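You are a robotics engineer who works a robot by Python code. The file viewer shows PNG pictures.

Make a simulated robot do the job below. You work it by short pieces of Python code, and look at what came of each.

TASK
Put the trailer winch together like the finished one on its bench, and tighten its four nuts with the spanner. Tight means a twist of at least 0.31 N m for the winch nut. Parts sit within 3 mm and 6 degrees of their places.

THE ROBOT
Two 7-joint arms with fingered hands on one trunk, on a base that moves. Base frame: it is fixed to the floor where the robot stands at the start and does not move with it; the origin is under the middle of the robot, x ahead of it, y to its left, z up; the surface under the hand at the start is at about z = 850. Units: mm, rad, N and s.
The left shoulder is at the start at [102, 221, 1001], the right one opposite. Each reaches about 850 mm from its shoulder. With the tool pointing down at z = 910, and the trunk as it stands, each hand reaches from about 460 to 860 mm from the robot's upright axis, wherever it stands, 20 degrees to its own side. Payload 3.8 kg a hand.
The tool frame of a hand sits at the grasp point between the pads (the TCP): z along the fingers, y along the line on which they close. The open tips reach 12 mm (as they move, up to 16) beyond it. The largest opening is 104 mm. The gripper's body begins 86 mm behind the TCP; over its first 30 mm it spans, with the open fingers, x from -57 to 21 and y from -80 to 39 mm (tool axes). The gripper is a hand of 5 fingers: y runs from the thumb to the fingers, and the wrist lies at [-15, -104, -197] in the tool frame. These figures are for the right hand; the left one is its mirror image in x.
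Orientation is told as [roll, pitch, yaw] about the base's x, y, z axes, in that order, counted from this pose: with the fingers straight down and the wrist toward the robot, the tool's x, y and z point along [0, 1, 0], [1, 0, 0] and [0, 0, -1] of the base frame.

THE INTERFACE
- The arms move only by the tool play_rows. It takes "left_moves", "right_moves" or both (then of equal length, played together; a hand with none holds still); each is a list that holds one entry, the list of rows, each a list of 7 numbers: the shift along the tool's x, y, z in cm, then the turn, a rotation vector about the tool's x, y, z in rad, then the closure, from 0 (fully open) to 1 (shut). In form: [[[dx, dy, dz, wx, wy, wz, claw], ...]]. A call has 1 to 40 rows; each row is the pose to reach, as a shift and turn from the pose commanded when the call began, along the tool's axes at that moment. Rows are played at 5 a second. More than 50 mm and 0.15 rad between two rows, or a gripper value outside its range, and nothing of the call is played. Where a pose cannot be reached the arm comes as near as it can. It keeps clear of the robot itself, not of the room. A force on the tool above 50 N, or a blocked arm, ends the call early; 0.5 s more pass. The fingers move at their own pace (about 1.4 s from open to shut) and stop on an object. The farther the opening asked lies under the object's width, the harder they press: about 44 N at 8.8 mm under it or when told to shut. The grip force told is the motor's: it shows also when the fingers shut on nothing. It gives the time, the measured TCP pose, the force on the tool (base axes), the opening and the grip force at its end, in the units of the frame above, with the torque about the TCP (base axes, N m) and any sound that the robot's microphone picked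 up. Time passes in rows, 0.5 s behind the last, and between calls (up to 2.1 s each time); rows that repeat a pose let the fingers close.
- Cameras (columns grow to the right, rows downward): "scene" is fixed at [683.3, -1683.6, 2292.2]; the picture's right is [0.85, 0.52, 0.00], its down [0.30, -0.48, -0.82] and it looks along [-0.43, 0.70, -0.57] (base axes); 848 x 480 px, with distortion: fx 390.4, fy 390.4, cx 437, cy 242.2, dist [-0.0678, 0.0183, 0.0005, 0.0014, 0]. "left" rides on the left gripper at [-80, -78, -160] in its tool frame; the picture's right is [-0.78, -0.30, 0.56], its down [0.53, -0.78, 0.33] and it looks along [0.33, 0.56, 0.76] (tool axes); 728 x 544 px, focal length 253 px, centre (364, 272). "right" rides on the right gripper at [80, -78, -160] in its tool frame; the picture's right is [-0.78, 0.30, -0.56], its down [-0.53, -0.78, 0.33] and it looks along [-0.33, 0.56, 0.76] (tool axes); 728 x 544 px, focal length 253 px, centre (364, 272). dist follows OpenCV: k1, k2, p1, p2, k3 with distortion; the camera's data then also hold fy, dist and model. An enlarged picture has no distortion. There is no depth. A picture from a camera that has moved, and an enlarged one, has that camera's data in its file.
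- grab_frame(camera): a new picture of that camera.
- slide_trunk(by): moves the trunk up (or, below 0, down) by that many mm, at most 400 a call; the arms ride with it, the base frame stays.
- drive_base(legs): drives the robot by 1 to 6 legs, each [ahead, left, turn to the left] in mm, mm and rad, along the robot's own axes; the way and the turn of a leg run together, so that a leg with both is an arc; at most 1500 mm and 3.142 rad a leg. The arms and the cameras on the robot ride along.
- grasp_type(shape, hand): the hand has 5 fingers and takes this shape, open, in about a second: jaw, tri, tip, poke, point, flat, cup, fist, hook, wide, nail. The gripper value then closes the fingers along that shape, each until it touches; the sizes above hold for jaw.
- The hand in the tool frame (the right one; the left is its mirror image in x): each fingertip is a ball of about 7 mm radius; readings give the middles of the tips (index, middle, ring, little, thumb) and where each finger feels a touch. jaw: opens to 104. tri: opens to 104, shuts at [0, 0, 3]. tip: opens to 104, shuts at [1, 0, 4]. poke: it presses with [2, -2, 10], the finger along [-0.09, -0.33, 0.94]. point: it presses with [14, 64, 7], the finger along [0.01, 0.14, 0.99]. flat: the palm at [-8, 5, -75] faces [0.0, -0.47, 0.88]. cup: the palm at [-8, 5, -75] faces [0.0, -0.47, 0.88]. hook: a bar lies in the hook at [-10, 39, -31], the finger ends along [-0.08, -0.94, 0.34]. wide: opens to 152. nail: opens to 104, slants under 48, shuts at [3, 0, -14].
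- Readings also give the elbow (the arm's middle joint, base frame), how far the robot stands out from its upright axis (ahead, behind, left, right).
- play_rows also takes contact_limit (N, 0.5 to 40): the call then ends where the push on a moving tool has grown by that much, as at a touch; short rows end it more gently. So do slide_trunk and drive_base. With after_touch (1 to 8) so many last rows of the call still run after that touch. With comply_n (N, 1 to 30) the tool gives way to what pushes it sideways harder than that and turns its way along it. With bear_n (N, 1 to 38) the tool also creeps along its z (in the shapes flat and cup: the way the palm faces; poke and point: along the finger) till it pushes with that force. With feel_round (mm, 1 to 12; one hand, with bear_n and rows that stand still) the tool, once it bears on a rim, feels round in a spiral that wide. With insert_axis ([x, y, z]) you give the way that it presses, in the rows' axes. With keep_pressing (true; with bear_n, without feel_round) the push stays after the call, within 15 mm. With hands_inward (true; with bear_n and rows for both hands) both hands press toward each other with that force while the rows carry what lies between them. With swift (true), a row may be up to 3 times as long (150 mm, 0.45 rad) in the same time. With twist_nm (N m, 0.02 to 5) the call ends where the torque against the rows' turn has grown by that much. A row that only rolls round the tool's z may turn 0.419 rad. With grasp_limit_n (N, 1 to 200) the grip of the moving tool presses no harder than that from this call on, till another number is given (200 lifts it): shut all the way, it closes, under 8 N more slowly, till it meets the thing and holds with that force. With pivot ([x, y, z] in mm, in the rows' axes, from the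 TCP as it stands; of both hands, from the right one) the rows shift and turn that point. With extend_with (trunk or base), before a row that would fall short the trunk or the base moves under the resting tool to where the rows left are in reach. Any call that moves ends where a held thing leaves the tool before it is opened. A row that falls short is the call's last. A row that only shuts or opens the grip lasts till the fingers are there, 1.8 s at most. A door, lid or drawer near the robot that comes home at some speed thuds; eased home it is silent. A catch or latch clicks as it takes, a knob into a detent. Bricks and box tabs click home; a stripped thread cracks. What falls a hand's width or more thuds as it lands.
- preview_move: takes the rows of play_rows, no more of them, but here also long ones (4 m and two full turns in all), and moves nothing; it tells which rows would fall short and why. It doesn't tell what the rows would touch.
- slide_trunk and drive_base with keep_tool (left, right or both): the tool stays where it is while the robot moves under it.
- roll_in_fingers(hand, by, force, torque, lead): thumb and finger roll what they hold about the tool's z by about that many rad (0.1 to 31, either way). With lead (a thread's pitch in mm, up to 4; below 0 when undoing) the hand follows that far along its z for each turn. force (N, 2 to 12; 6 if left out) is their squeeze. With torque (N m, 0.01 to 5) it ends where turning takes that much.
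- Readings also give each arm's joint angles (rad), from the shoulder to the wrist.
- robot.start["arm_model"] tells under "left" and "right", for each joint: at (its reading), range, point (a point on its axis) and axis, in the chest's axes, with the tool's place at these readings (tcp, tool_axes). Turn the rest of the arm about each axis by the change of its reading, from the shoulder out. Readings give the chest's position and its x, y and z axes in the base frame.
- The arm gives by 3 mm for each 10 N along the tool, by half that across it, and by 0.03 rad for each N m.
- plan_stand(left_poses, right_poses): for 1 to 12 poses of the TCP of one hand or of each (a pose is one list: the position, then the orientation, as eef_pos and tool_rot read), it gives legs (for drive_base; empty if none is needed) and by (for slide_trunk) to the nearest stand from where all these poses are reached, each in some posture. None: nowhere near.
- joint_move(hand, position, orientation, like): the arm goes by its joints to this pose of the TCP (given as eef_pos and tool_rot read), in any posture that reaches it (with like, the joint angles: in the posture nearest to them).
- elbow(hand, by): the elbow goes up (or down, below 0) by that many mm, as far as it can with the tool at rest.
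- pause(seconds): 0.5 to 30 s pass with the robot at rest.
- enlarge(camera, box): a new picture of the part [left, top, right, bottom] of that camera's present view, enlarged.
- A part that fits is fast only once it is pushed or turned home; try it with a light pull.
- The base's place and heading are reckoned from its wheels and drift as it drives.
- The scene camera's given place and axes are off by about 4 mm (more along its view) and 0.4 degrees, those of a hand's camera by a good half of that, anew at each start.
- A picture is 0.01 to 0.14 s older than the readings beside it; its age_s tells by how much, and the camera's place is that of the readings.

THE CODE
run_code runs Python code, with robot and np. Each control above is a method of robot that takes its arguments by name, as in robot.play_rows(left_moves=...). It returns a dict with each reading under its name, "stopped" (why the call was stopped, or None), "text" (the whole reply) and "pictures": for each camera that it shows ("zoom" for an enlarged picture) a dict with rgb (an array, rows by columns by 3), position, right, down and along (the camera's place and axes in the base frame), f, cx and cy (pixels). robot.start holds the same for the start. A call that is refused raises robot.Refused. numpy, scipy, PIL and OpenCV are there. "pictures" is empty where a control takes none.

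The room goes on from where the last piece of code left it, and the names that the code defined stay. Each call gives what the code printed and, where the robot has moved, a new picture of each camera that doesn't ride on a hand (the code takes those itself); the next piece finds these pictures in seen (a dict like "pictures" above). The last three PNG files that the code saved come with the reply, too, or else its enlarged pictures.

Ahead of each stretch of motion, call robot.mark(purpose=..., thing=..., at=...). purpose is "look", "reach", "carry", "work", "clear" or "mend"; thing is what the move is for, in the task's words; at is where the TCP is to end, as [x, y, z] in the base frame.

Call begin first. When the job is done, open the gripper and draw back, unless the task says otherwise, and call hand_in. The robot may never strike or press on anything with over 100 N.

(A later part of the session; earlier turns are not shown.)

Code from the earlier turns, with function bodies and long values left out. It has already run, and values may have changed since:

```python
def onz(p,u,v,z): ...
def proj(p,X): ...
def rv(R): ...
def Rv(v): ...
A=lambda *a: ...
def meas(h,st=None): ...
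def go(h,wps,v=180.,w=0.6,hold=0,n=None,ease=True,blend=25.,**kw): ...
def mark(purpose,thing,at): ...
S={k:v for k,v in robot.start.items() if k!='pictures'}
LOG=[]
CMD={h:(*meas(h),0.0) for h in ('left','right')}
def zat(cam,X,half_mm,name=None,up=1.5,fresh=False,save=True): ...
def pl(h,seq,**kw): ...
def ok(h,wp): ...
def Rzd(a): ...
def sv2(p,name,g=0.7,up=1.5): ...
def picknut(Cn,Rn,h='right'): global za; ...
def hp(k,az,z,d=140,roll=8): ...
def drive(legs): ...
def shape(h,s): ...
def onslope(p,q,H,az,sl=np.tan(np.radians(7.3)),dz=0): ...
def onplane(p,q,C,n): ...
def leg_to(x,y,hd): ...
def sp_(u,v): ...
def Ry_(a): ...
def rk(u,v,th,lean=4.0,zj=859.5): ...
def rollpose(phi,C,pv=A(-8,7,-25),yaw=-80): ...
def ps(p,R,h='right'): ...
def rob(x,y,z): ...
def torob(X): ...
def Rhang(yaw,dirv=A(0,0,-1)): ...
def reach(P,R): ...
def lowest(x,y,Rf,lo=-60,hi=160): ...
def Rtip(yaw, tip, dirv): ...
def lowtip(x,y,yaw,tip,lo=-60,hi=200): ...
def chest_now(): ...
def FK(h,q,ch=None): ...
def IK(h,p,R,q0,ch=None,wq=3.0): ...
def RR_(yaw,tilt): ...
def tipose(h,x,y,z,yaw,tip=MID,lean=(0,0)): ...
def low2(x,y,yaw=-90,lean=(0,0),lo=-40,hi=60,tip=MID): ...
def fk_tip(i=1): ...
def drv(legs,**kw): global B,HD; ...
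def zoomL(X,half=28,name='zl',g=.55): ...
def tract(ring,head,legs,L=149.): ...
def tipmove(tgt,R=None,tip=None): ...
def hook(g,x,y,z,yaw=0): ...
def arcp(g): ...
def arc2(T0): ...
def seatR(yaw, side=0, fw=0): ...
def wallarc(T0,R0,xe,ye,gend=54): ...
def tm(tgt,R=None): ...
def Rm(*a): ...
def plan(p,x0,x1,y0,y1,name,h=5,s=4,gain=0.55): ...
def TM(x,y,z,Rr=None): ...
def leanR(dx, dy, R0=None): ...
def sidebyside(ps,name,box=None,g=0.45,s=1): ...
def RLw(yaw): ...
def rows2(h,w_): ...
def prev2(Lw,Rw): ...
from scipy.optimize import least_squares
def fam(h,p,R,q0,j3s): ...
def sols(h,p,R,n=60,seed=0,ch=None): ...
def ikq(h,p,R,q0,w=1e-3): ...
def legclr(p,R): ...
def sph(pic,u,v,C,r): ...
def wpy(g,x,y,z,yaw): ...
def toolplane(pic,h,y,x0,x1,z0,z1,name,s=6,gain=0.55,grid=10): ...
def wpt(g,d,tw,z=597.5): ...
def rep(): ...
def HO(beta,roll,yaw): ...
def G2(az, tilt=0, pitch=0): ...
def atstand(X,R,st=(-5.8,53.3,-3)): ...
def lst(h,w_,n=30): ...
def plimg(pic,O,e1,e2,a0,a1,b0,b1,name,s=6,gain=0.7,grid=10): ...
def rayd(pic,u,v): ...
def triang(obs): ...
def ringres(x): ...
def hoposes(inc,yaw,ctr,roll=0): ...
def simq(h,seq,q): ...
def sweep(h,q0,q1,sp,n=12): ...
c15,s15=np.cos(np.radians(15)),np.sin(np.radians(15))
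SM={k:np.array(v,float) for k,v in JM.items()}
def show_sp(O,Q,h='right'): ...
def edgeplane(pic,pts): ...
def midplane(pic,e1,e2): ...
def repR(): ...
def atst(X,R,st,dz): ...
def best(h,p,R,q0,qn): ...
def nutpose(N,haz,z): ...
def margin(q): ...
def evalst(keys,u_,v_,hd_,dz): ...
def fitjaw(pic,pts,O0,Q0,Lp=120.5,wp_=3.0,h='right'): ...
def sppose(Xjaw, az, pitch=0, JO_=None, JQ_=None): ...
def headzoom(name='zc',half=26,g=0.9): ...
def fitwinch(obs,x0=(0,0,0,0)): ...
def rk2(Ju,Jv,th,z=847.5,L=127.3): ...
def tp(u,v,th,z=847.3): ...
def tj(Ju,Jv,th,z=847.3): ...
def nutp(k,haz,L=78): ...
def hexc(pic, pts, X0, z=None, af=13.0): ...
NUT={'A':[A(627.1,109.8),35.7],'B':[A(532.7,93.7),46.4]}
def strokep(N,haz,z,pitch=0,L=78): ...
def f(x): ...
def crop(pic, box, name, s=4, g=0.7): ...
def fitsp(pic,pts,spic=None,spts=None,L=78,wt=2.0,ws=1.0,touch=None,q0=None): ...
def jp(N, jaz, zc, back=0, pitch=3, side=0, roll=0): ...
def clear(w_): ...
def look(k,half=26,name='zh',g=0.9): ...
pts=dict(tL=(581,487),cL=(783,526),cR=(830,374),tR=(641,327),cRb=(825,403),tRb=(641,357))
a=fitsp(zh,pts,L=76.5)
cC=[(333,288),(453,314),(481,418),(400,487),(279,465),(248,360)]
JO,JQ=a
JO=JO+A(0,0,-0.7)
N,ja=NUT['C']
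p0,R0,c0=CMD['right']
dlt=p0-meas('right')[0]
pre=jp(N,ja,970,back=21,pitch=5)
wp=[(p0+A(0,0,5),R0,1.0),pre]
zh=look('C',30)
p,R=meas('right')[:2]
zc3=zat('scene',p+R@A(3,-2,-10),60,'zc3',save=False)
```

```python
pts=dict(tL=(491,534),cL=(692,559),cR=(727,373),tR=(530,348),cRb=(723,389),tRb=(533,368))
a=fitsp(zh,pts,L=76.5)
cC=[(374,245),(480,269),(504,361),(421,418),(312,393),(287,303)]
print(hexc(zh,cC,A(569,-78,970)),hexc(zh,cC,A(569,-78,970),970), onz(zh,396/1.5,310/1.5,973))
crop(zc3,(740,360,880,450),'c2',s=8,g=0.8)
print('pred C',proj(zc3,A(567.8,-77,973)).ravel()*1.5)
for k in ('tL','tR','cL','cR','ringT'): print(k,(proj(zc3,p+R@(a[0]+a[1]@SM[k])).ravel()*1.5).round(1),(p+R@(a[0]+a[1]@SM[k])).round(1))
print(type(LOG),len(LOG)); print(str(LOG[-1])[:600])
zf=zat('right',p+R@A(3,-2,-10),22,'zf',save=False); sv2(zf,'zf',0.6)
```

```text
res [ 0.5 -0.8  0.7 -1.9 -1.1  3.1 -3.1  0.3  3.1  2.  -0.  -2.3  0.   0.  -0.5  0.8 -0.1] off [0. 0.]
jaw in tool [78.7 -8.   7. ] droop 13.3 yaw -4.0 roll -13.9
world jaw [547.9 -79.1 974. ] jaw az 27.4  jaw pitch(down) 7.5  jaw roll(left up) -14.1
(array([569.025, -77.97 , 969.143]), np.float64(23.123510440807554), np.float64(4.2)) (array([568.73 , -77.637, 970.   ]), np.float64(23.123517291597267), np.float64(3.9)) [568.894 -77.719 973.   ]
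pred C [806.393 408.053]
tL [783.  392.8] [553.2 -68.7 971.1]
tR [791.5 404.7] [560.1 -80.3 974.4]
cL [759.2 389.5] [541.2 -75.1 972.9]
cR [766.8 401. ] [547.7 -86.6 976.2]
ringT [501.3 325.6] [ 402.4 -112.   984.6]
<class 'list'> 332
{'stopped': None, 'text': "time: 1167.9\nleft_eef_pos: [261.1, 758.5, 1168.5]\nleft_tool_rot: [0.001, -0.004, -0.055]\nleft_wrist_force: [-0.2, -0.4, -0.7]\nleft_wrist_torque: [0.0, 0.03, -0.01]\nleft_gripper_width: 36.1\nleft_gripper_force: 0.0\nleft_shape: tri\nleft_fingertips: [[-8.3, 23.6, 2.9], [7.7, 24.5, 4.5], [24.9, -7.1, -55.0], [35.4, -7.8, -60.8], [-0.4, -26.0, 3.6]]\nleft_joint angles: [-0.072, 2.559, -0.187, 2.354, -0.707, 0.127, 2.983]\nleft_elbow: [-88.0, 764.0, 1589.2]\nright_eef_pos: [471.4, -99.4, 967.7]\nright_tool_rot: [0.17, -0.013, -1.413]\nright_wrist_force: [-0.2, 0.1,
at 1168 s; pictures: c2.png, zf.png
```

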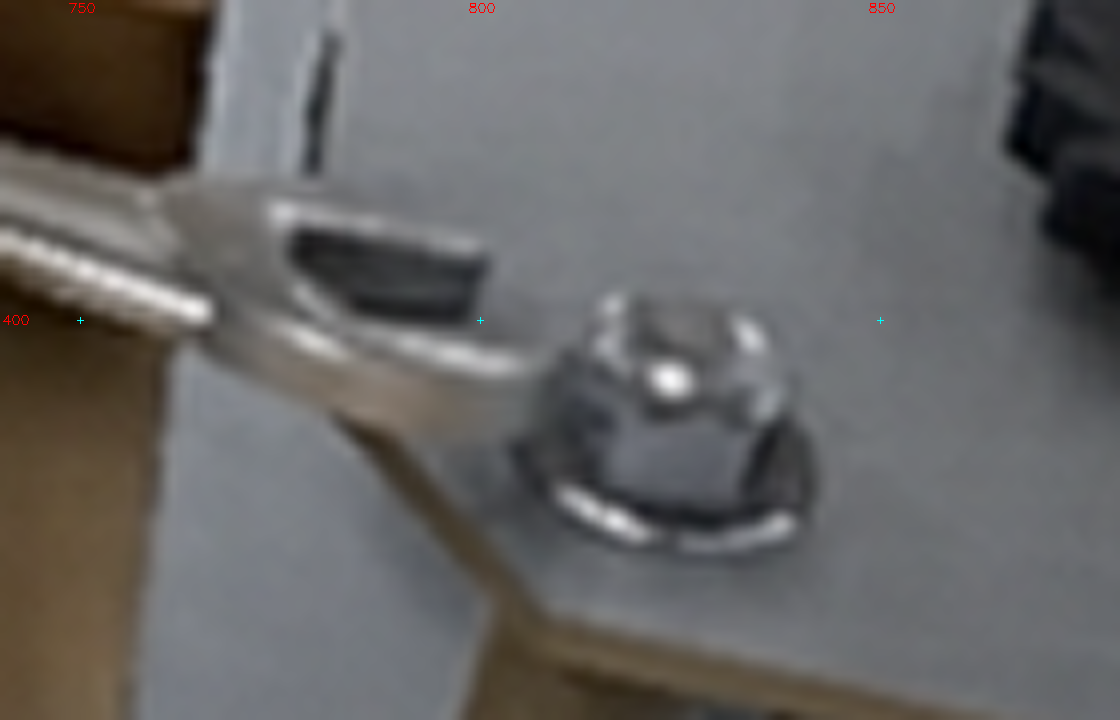

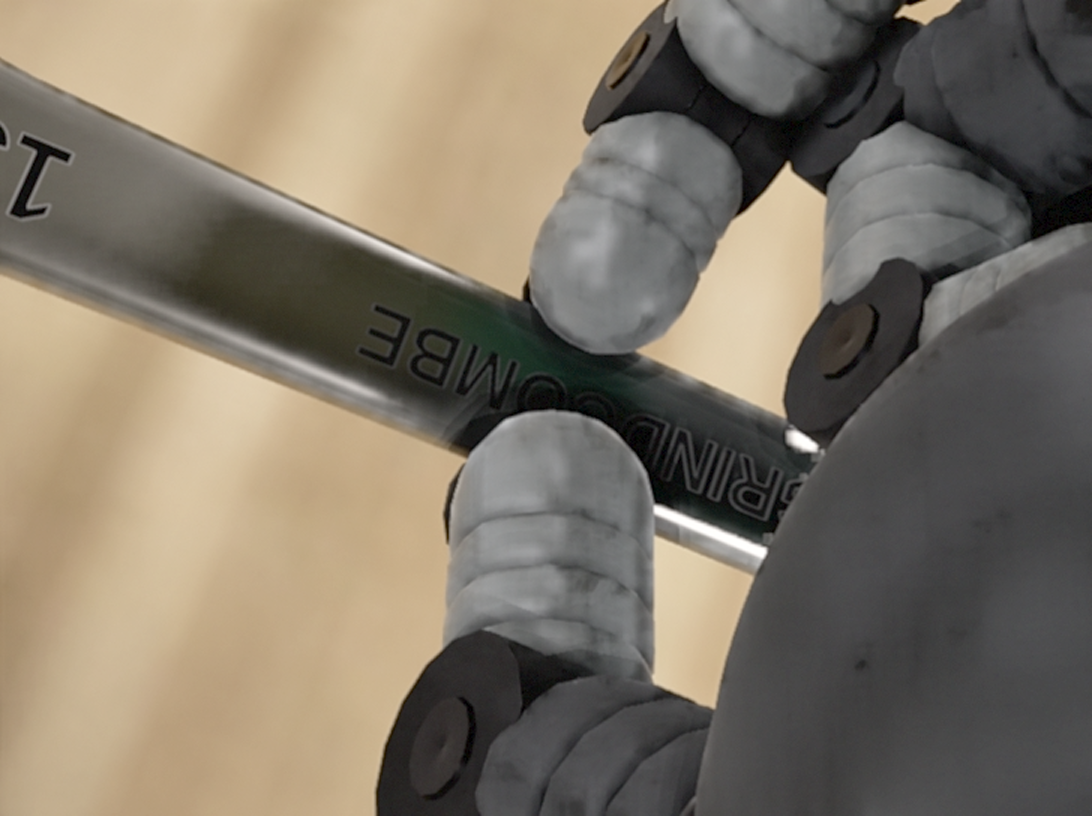

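```python
def fitsp(pic,pts,spic=None,spts=None,off=None,L=76.5,wt=1.0,ws=1.5,touch=None,q0=None):
    p_,R_=meas('right')[:2]; t=touch or S['right_touch']; pin=0.5*(A(*t[0])+A(*t[4]))+A(1.3,0,0)
    O0,Q0=(JO,JQ) if q0 is None else q0
    def f(x):
        Q=Rv(x[3:6])@Q0; O=O0+x[:3]; W=lambda k:p_+R_@(O+Q@SM[k])
        e=[(proj(pic,W(k)).ravel()*1.5-A(u,v))/2 for k,(u,v) in pts.items()]
        if spic is not None: e+=[ws*(proj(spic,W(k)).ravel()*1.5-A(u,v)+x[6:8]) for k,(u,v) in spts.items()]
        e.append(1e-3*x[6:8] if off is None else 3*(x[6:8]-off))
        m_=Rzd(15)@(Q.T@(pin-O))-A(-L,0,-2.75)
        return np.r_[np.concatenate(e),wt*m_*A(0.4,1,1)]
    s=least_squares(f,np.zeros(8)); O=O0+s.x[:3]; Q=Rv(s.x[3:6])@Q0; a=Q@A(c15,-s15,0); b=Q@A(s15,c15,0)
    print('res',s.fun.round(1),'off',s.x[6:8].round(1)); print('jaw in tool',O.round(1),'droop %.1f yaw %.1f roll %.1f'%(np.degrees(np.arcsin(a[2])),np.degrees(np.arctan2(a[1],a[0])),-np.degrees(np.arcsin(b[2]))))
    Qw=R_@Q; print('world jaw',(p_+R_@O).round(1),'jaw az %.1f  jaw pitch(down) %.1f  jaw roll(left up) %.1f'%(np.degrees(np.arctan2(Qw[1,0],Qw[0,0])),-np.degrees(np.arcsin(Qw[2,0])),np.degrees(np.arcsin(Qw[2,1]))))
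    return O,Q
SM['ringT']=A(-153*c15,153*s15,1.25)
off=A(825.5,401)-proj(zc3,A(568.8,-77.7,973)).ravel()*1.5; print(off)
a=fitsp(zh,pts,zc3,dict(tL=(801,391.5),cL=(776,388),tR=(807,405),ringT=(518,314)),off=off)
```

```text
[17.605 -8.419]
res [ 1.8 -1.5 -0.7 -3.9 -3.1  2.9 -2.5  1.7  2.3  1.8  1.8 -0.9 -1.2  0.9  1.2 -0.2  2.7 -1.3 -3.5 -1.   0.4  0.8 -0.6  1.3  0.6] off [17.7 -8.2]
jaw in tool [78.8 -6.4 10.7] droop 15.6 yaw -3.6 roll -14.3
world jaw [548.9 -80.5 970.4] jaw az 27.0  jaw pitch(down) 9.9  jaw roll(left up) -14.0
at 1168 s; pictures: none, as the robot has not moved
```

```python
JO,JQ=a
NUT['C']=[A(568.7,-77.7),23.2]; N,ja=NUT['C']
p0,R0,c0=CMD['right']
w1=jp(N,ja,974,back=20,pitch=7,roll=-7); w2=jp(N,ja,970.5,back=15,pitch=7,roll=-4)
wp=[w1,w2]; print(p0,w1[0],w2[0],np.degrees(rv(w2[1]@G2(8.5,90).T)))
mark('carry','spanner',w2[0])
if ok('right',wp):
    r=go('right',wp,v=25,w=0.35,blend=3); print(meas('right')[0]); repR()
zh=look('C',28)
def scn(k,half=70,name='c2'):
    X=A(*NUT[k][0],1005 if k=='W' else 973); z=zat('scene',X+A(-40,0,0),60,name,save=False); q=proj(z,X).ravel()*1.5+A(17.6,-8.4)
    x0,y0=int(q[0]-half-10),int(q[1]-45); crop(z,(x0,y0,x0+2*half,y0+90),name,s=8,g=0.8); print('stud pred',q.round(1),'crop origin',x0,y0); return z
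zc3=scn('C')
```

```text
[470.906 -98.937 968.214] [471.69  -96.856 972.477] [476.196 -94.337 970.062] [10.662 -8.11  -5.61 ]
[476.1 -95.1 970.4]
None w 5.1 F 6.8 [[3.6, 7.9, -12.9], [2.0, -12.6, -14.2]] [[2.6, 4.1, -10.3], None, None, None, [2.4, -8.7, -7.0]] False [0.8, 0.0, 0.0] [-0.02, 0.0, 0.05]
{'tL': (507, 465), 'cL': (703, 486), 'cR': (733, 314), 'tR': (538, 287), 'cRb': (740, 329), 'tRb': (549, 302)}
stud pred [716.4 373.5] crop origin 636 328
at 1169 s; pictures: scene, zh.png, c2.png
```

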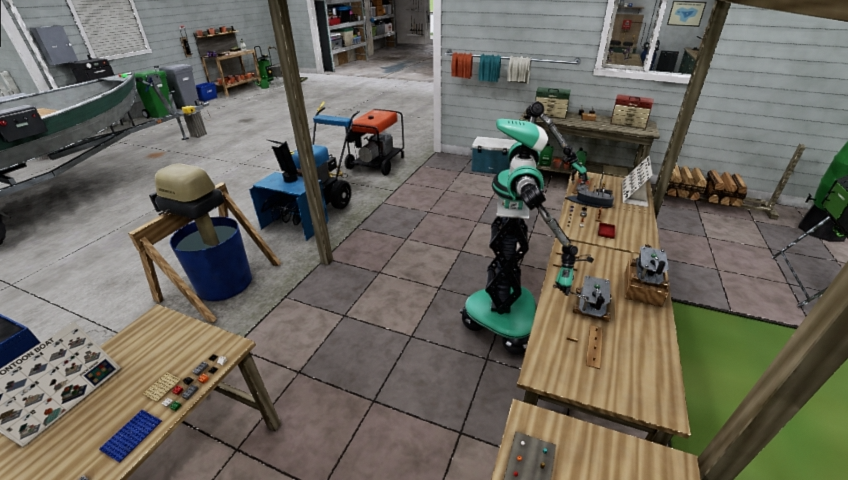

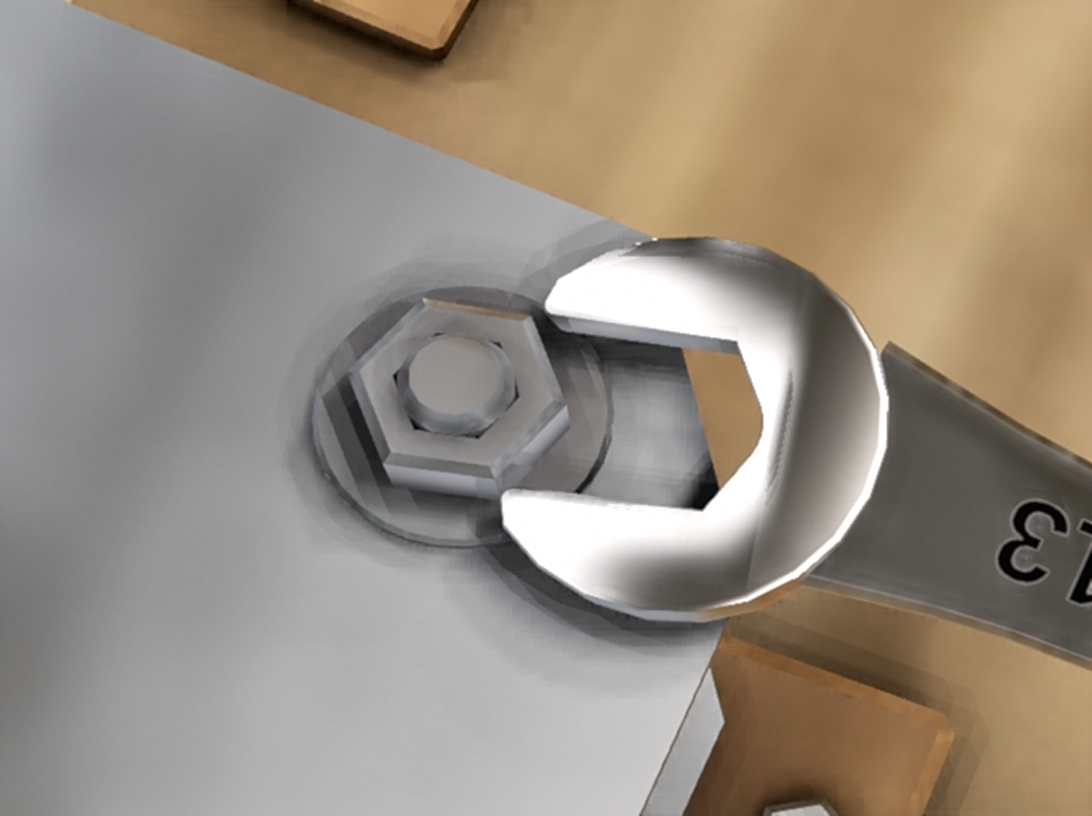

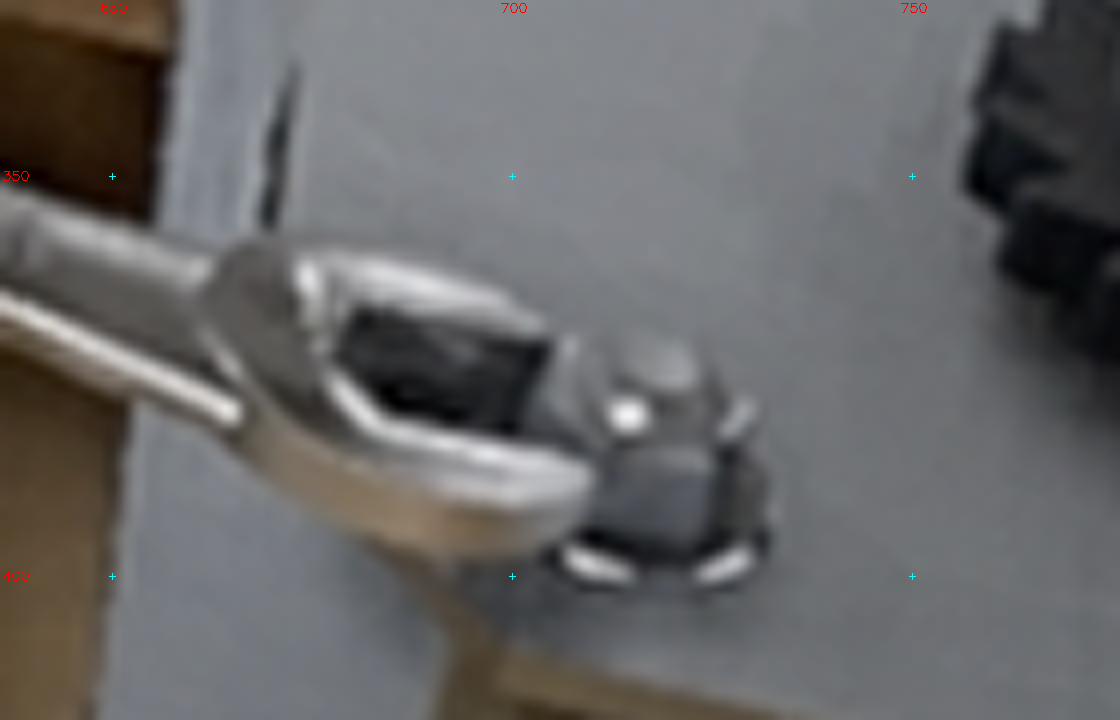

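```python
cC=[(423,298),(529,316),(568,404),(497,477),(386,463),(351,373)]
hx=hexc(zh,cC,A(569,-78,970),970); print(hx,onz(zh,456/1.5,377/1.5,973))
pts=dict(tL=(506,490),cL=(704,510),cR=(738,342),tR=(548,313),cRb=(741,356),tRb=(555,331))
off=A(716.7,373.5)-proj(zc3,A(*hx[0][:2],973)).ravel()*1.5
a=fitsp(zh,pts,zc3,dict(tL=(705,371),cL=(680,366),tR=(710,386)),off=off)
p,R=meas('right')[:2]
def rel(a,N,ja):
    p_,R_=meas('right')[:2]
    for k in ('tL','tLb','tR','tRb','cL','cR'):
        X=p_+R_@(a[0]+a[1]@SM[k]); print(k,(Rzd(-ja)@(X-A(N[0],N[1],0))).round(1),end=' ')
    print()
rel(a,hx[0],hx[1])
```

```text
(array([567.568, -77.255, 970.   ]), np.float64(24.024164881871663), np.float64(2.9)) [567.616 -77.235 973.   ]
res [ 2.3 -0.7 -0.9 -0.3 -1.5 -0.4 -1.9  0.5  0.9  0.4  0.8 -0.2 -0.7 -0.9  0.8 -1.  -1.   0.9  0.5  0.5 -0.3 -1.3  1.3] off [19.9 -7. ]
jaw in tool [77.6 -6.9 13.7] droop 17.6 yaw -2.3 roll -13.1
world jaw [554.3 -83.  970.4] jaw az 22.6  jaw pitch(down) 8.7  jaw roll(left up) -1.7
tL [ -4.6   6.8 968.7] tLb [ -5.3   6.7 964.3] tR [ -4.5  -7.  969. ] tRb [ -5.2  -7.1 964.7] cL [-18.2   7.  970.8] cR [-18.4  -6.5 971.2]
at 1169 s; pictures: none, as the robot has not moved
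```

```python
JO,JQ=a; NUT['C']=[hx[0][:2],23.6]; N,ja=NUT['C']
p0,R0,c0=CMD['right']; pm,Rm_=meas('right')[:2]
J=pm+Rm_@JO
def slide(d,dz=0,daz=0,side=0,az=None):
    p0,R0,c0=CMD['right']; J=p0+R0@JO; T_=Rzd(daz)
    return (J+T_@(p0-J)+Rzd(az)@A(d,side,0)+A(0,0,dz),T_@R0,1.0)
wp=[slide(5,-0.3,0.8,az=ja),slide(15.3,-1.0,0.8,az=ja)]
mark('work','nut',wp[-1][0])
if ok('right',wp):
    r=go('right',wp,v=14,ease=False,blend=2,contact_limit=2.5); print(meas('right')[0]-pm); repR()
zh=look('C',24); zc3=scn('C')
```

```text
[ 2.9  1.8 -0.5]
stopped in row 3 (right hand): the force on the tool changed by as much as was asked; the commanded pose now lies on the row's line, as far along as the tool got w 5.0 F 6.7 [[4.3, 8.8, -12.9], [2.0, -12.6, -14.2]] [[3.6, 4.8, -9.7], None, None, None, [1.0, -8.9, -7.4]] False [-0.1, 0.2, -1.6] [0.02, 0.02, 0.0]
{'tL': (470, 481), 'cL': (664, 502), 'cR': (697, 331), 'tR': (504, 304), 'cRb': (706, 346), 'tRb': (517, 320)}
stud pred [714.5 372.3] crop origin 634 327
at 1171 s; pictures: scene, zh.png, c2.png
```

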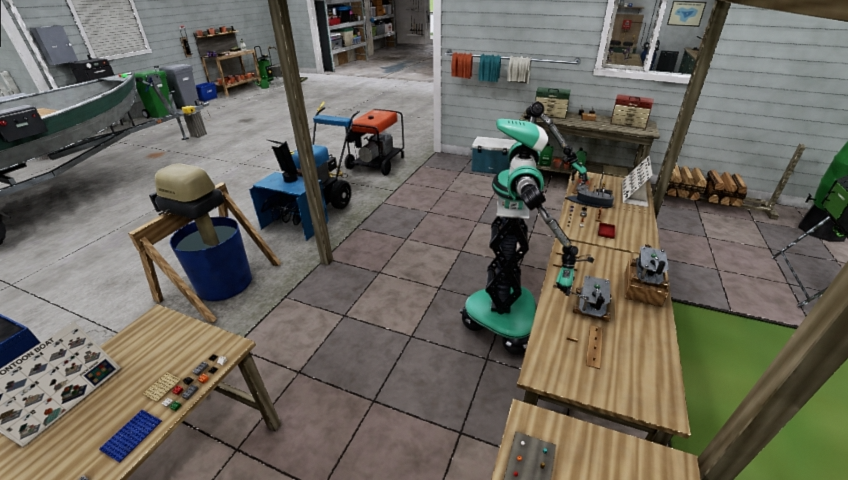

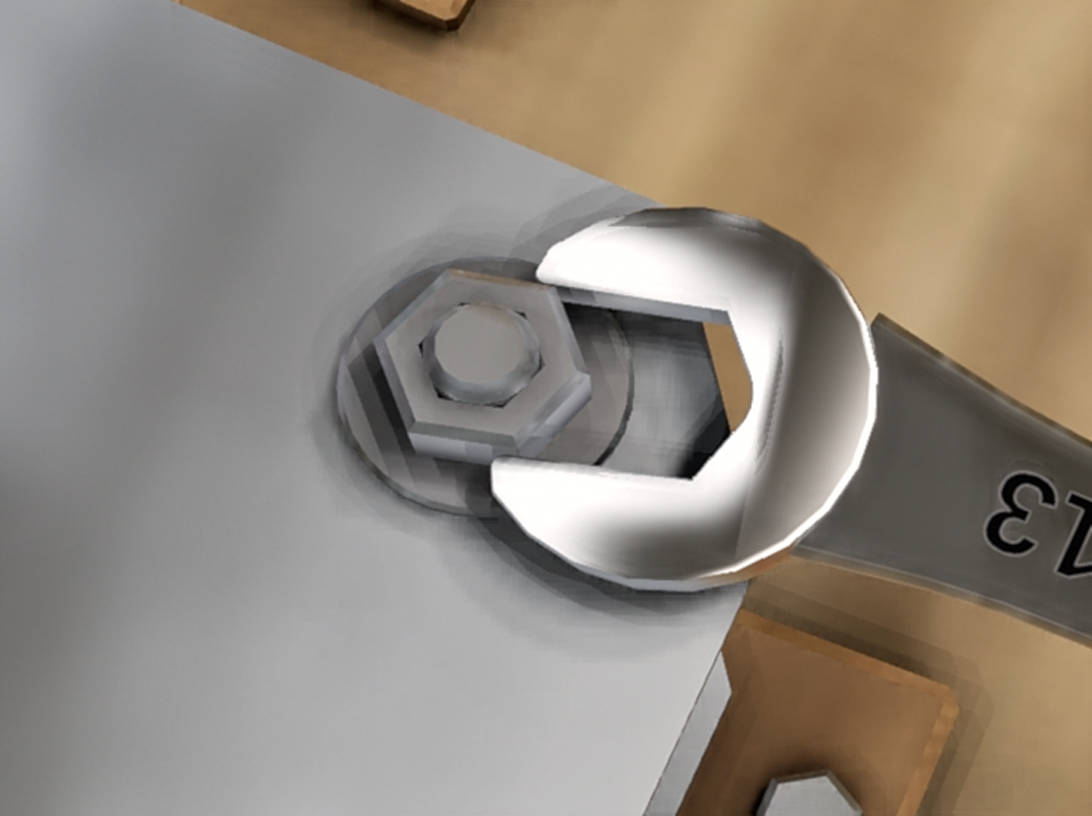

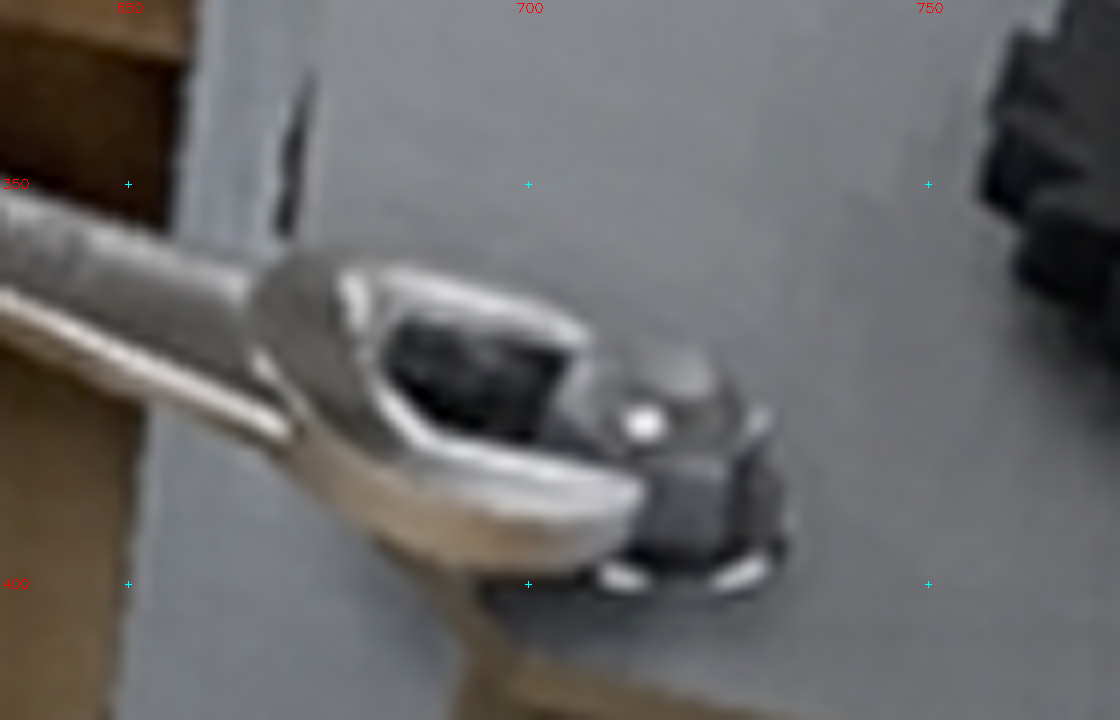

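```python
pm=meas('right')[0]
wp=[slide(12.5,-1.2,0.0,az=ja)]
if ok('right',wp):
    r=go('right',wp,v=14,ease=False,contact_limit=4); print(meas('right')[0]-pm); repR()
zh=look('C',24); zc3=scn('C')
```

```text
[0.9 0.7 0.2]
stopped in row 3 (right hand): the force on the tool changed by as much as was asked; the commanded pose now lies on the row's line, as far along as the tool got w 4.9 F 6.2 [[4.3, 8.8, -12.9], [2.6, -12.8, -14.1]] [[4.0, 3.8, -9.6], None, None, None, [1.9, -9.0, -6.7]] False [-0.9, -1.3, -0.2] [-0.02, -0.01, -0.02]
{'tL': (464, 484), 'cL': (657, 504), 'cR': (690, 334), 'tR': (497, 307), 'cRb': (698, 349), 'tRb': (510, 324)}
stud pred [714.5 372.3] crop origin 634 327
at 1172 s; pictures: scene, zh.png, c2.png
```

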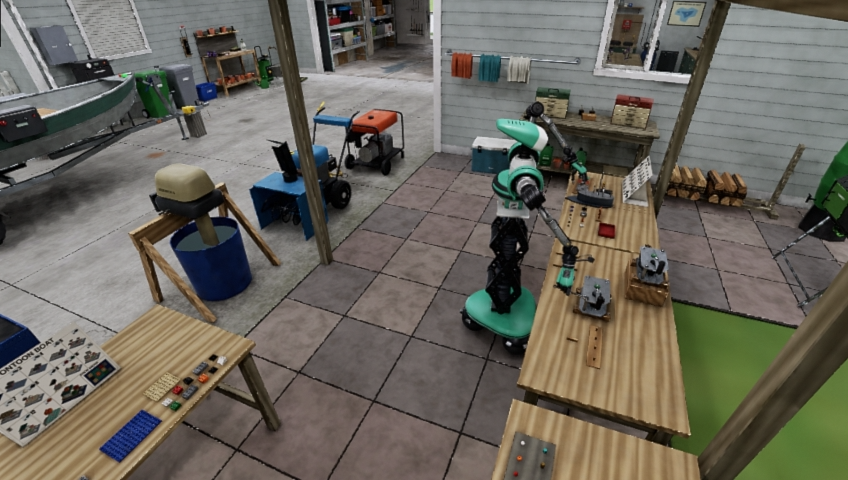

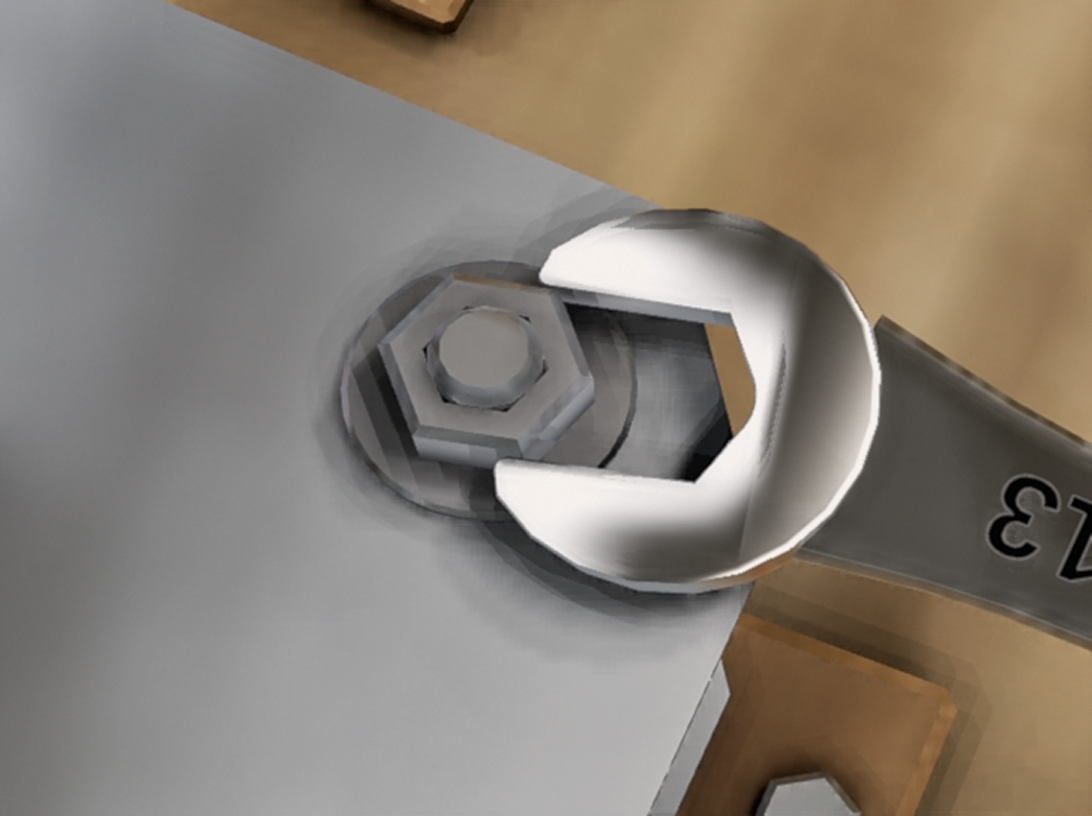

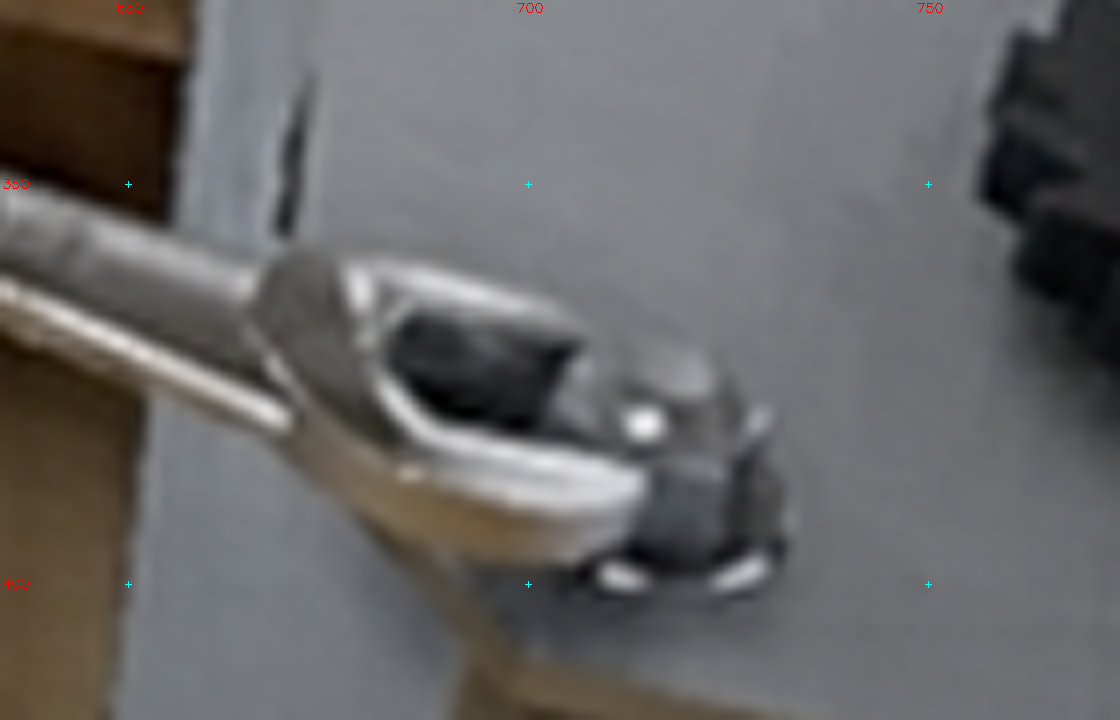

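```python
crop(zh,(380,230,700,540),'c1',s=3.4,g=0.9)
cC=[(454,274),(556,291),(594,379),(521,452),(415,438),(379,347)]
hx=hexc(zh,cC,A(569,-78,970),970); print(hx)
pts=dict(tL=(499,461),cL=(695,483),cR=(731,314),tR=(542,280),cRb=(735,327))
off=A(716.7,373.5)-proj(zc3,A(*hx[0][:2],973)).ravel()*1.5
a=fitsp(zh,pts,zc3,dict(tL=(707,370.5),cL=(684,366),tR=(714.5,386.5)),off=off)
rel(a,hx[0],hx[1])
print(S['text'][-900:])
```

```text
(array([567.806, -77.766, 970.   ]), np.float64(23.633427633613834), np.float64(2.6))
res [ 2.2 -1.2 -0.8  0.  -1.  -0.3 -1.3  1.3  1.1  0.1  2.1  0.6  0.7 -0.9 -1.9 -0.3 -0.5  0.4  0.7 -0.2  1. ] off [19.4 -7.8]
jaw in tool [76.2 -4.3 12.5] droop 17.2 yaw -0.8 roll -15.6
world jaw [556.6 -82.4 970.7] jaw az 21.6  jaw pitch(down) 9.2  jaw roll(left up) -4.3
tL [ -2.4   6.8 968.6] tLb [ -3.1   6.5 964.3] tR [ -2.3  -7.  969.6] tRb [ -3.   -7.3 965.2] cL [-15.9   7.1 970.8] cR [-16.1  -6.4 971.8] 
 [-0.9, -1.3, -0.2]
right_wrist_torque: [-0.02, -0.01, -0.02]
right_gripper_width: 4.9
right_gripper_force: 6.2
right_shape: nail
right_fingertips: [[4.3, 8.8, -12.9], [-7.7, -2.7, -59.2], [-26.0, -4.2, -66.1], [-37.1, -5.6, -71.3], [2.6, -12.8, -14.1]]
right_touch: [[4.0, 3.8, -9.6], -, -, -, [1.9, -9.0, -6.7]]
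right_joint angles: [0.007, 1.913, -0.86, 1.812, 1.115, -0.824, 2.431]
right_elbow: [220.0, -73.9, 1426.7]
right joints allow a turn about the tool's z of: [1.571, -1.222]
trunk travel left (down, up): [-419.0, 38.0]
robot x, y, heading: [3.5, 379.8, 0.376]
stands out: [444.0, 370.0, 459.0, 678.0]
chest position: [-25.5, 372.3, 1350.2]
chest axes: [[0.9282, 0.3719, -0.0046], [-0.3719, 0.9283, 0.0], [0.0043, 0.0017, 1.0]]
stopped in row 3 (right hand): the force on the tool changed by as much as was asked; the commanded pose now lies on the row's line, as far along as the tool got
at 1172 s; pictures: c1.png
```

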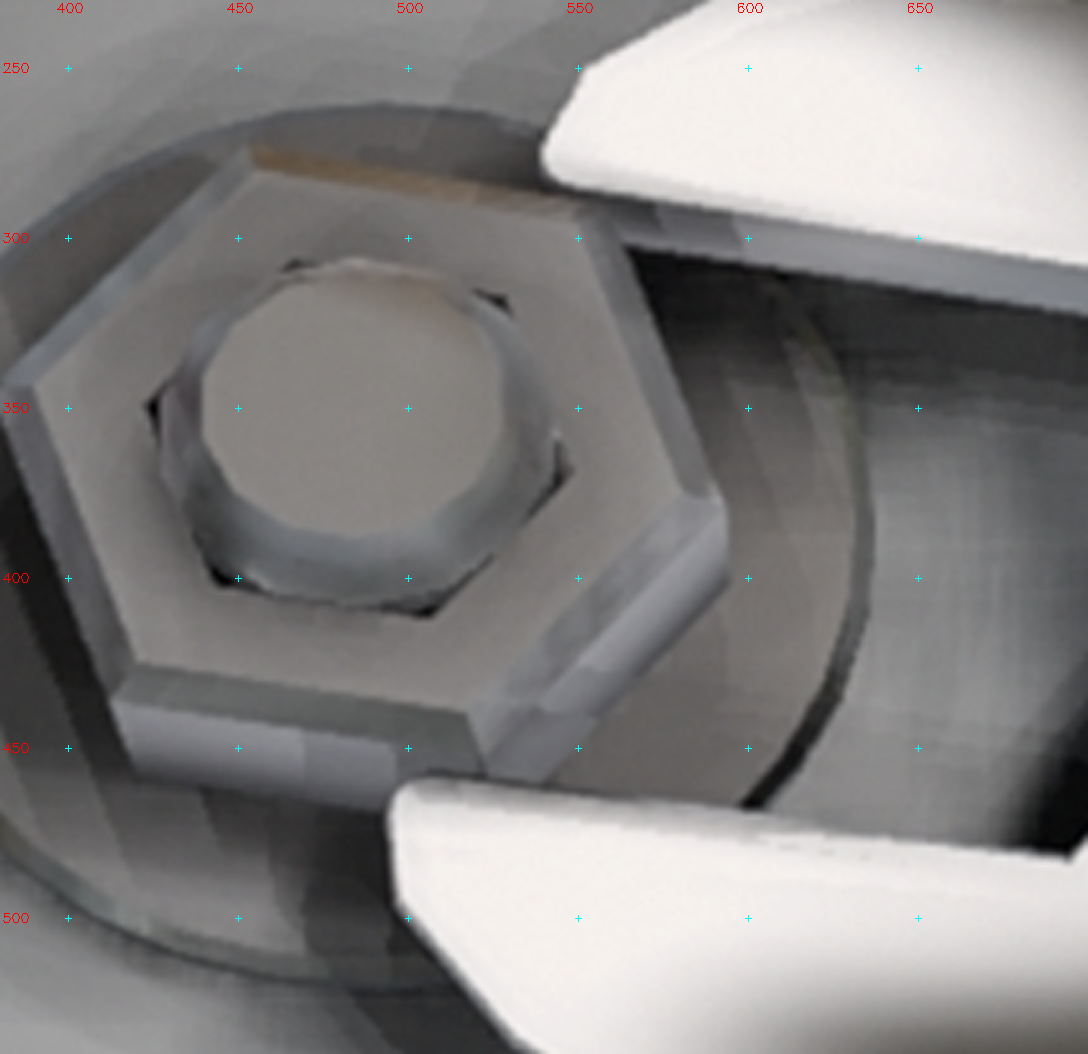

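```python
JO,JQ=a; NUT['C']=[hx[0][:2],23.6]; N,ja=NUT['C']
def adj(d=0,side=0,dz=0,daz=0,droll=0,dpitch=0,az=0,at=8.0,base=None):
    p0,R0=(CMD['right'] if base is None else base)[:2]; J=p0+R0@(JO+JQ@A(at,0,-2.75)); Z_=Rzd(az)
    T_=Rzd(daz)@Z_@Rv(np.radians(A(droll,dpitch,0)))@Z_.T
    return (J+T_@(p0-J)+Z_@A(d,side,dz),T_@R0,1.0)
pm=meas('right')[0]
kw=dict(daz=2,droll=5,dpitch=-2,az=ja)
seq=[adj(-0.7,0,0,daz=1,droll=2.5,dpitch=-1,az=ja),adj(-0.5,0.3,0,**kw),adj(0.8,0.7,0,**kw),adj(1.3,1.3,0,**kw),adj(1.5,0.2,0,**kw),adj(1.7,-0.9,0,**kw),adj(2.4,0.1,0,**kw)]+[adj(d,0.2,-0.06*d,**kw) for d in (4,6,8,10,12)]
if ok('right',seq):
    r=pl('right',seq,contact_limit=5); print(meas('right')[0]-pm); repR()
zh=look('C',24); zc3=scn('C')
```

```text
[10.3 -0.3 -1.7]
None w 4.9 F 7.0 [[4.3, 8.8, -12.9], [1.8, -12.5, -14.4]] [[3.8, 3.5, -11.4], None, None, None, [1.5, -8.4, -6.5]] False [-4.6, -1.1, -0.4] [0.01, 0.01, -0.03]
{'tL': (415, 453), 'cL': (604, 479), 'cR': (640, 310), 'tR': (451, 278), 'cRb': (648, 325), 'tRb': (464, 293)}
stud pred [714.7 373. ] crop origin 634 327
at 1175 s; pictures: scene, zh.png, c2.png
```

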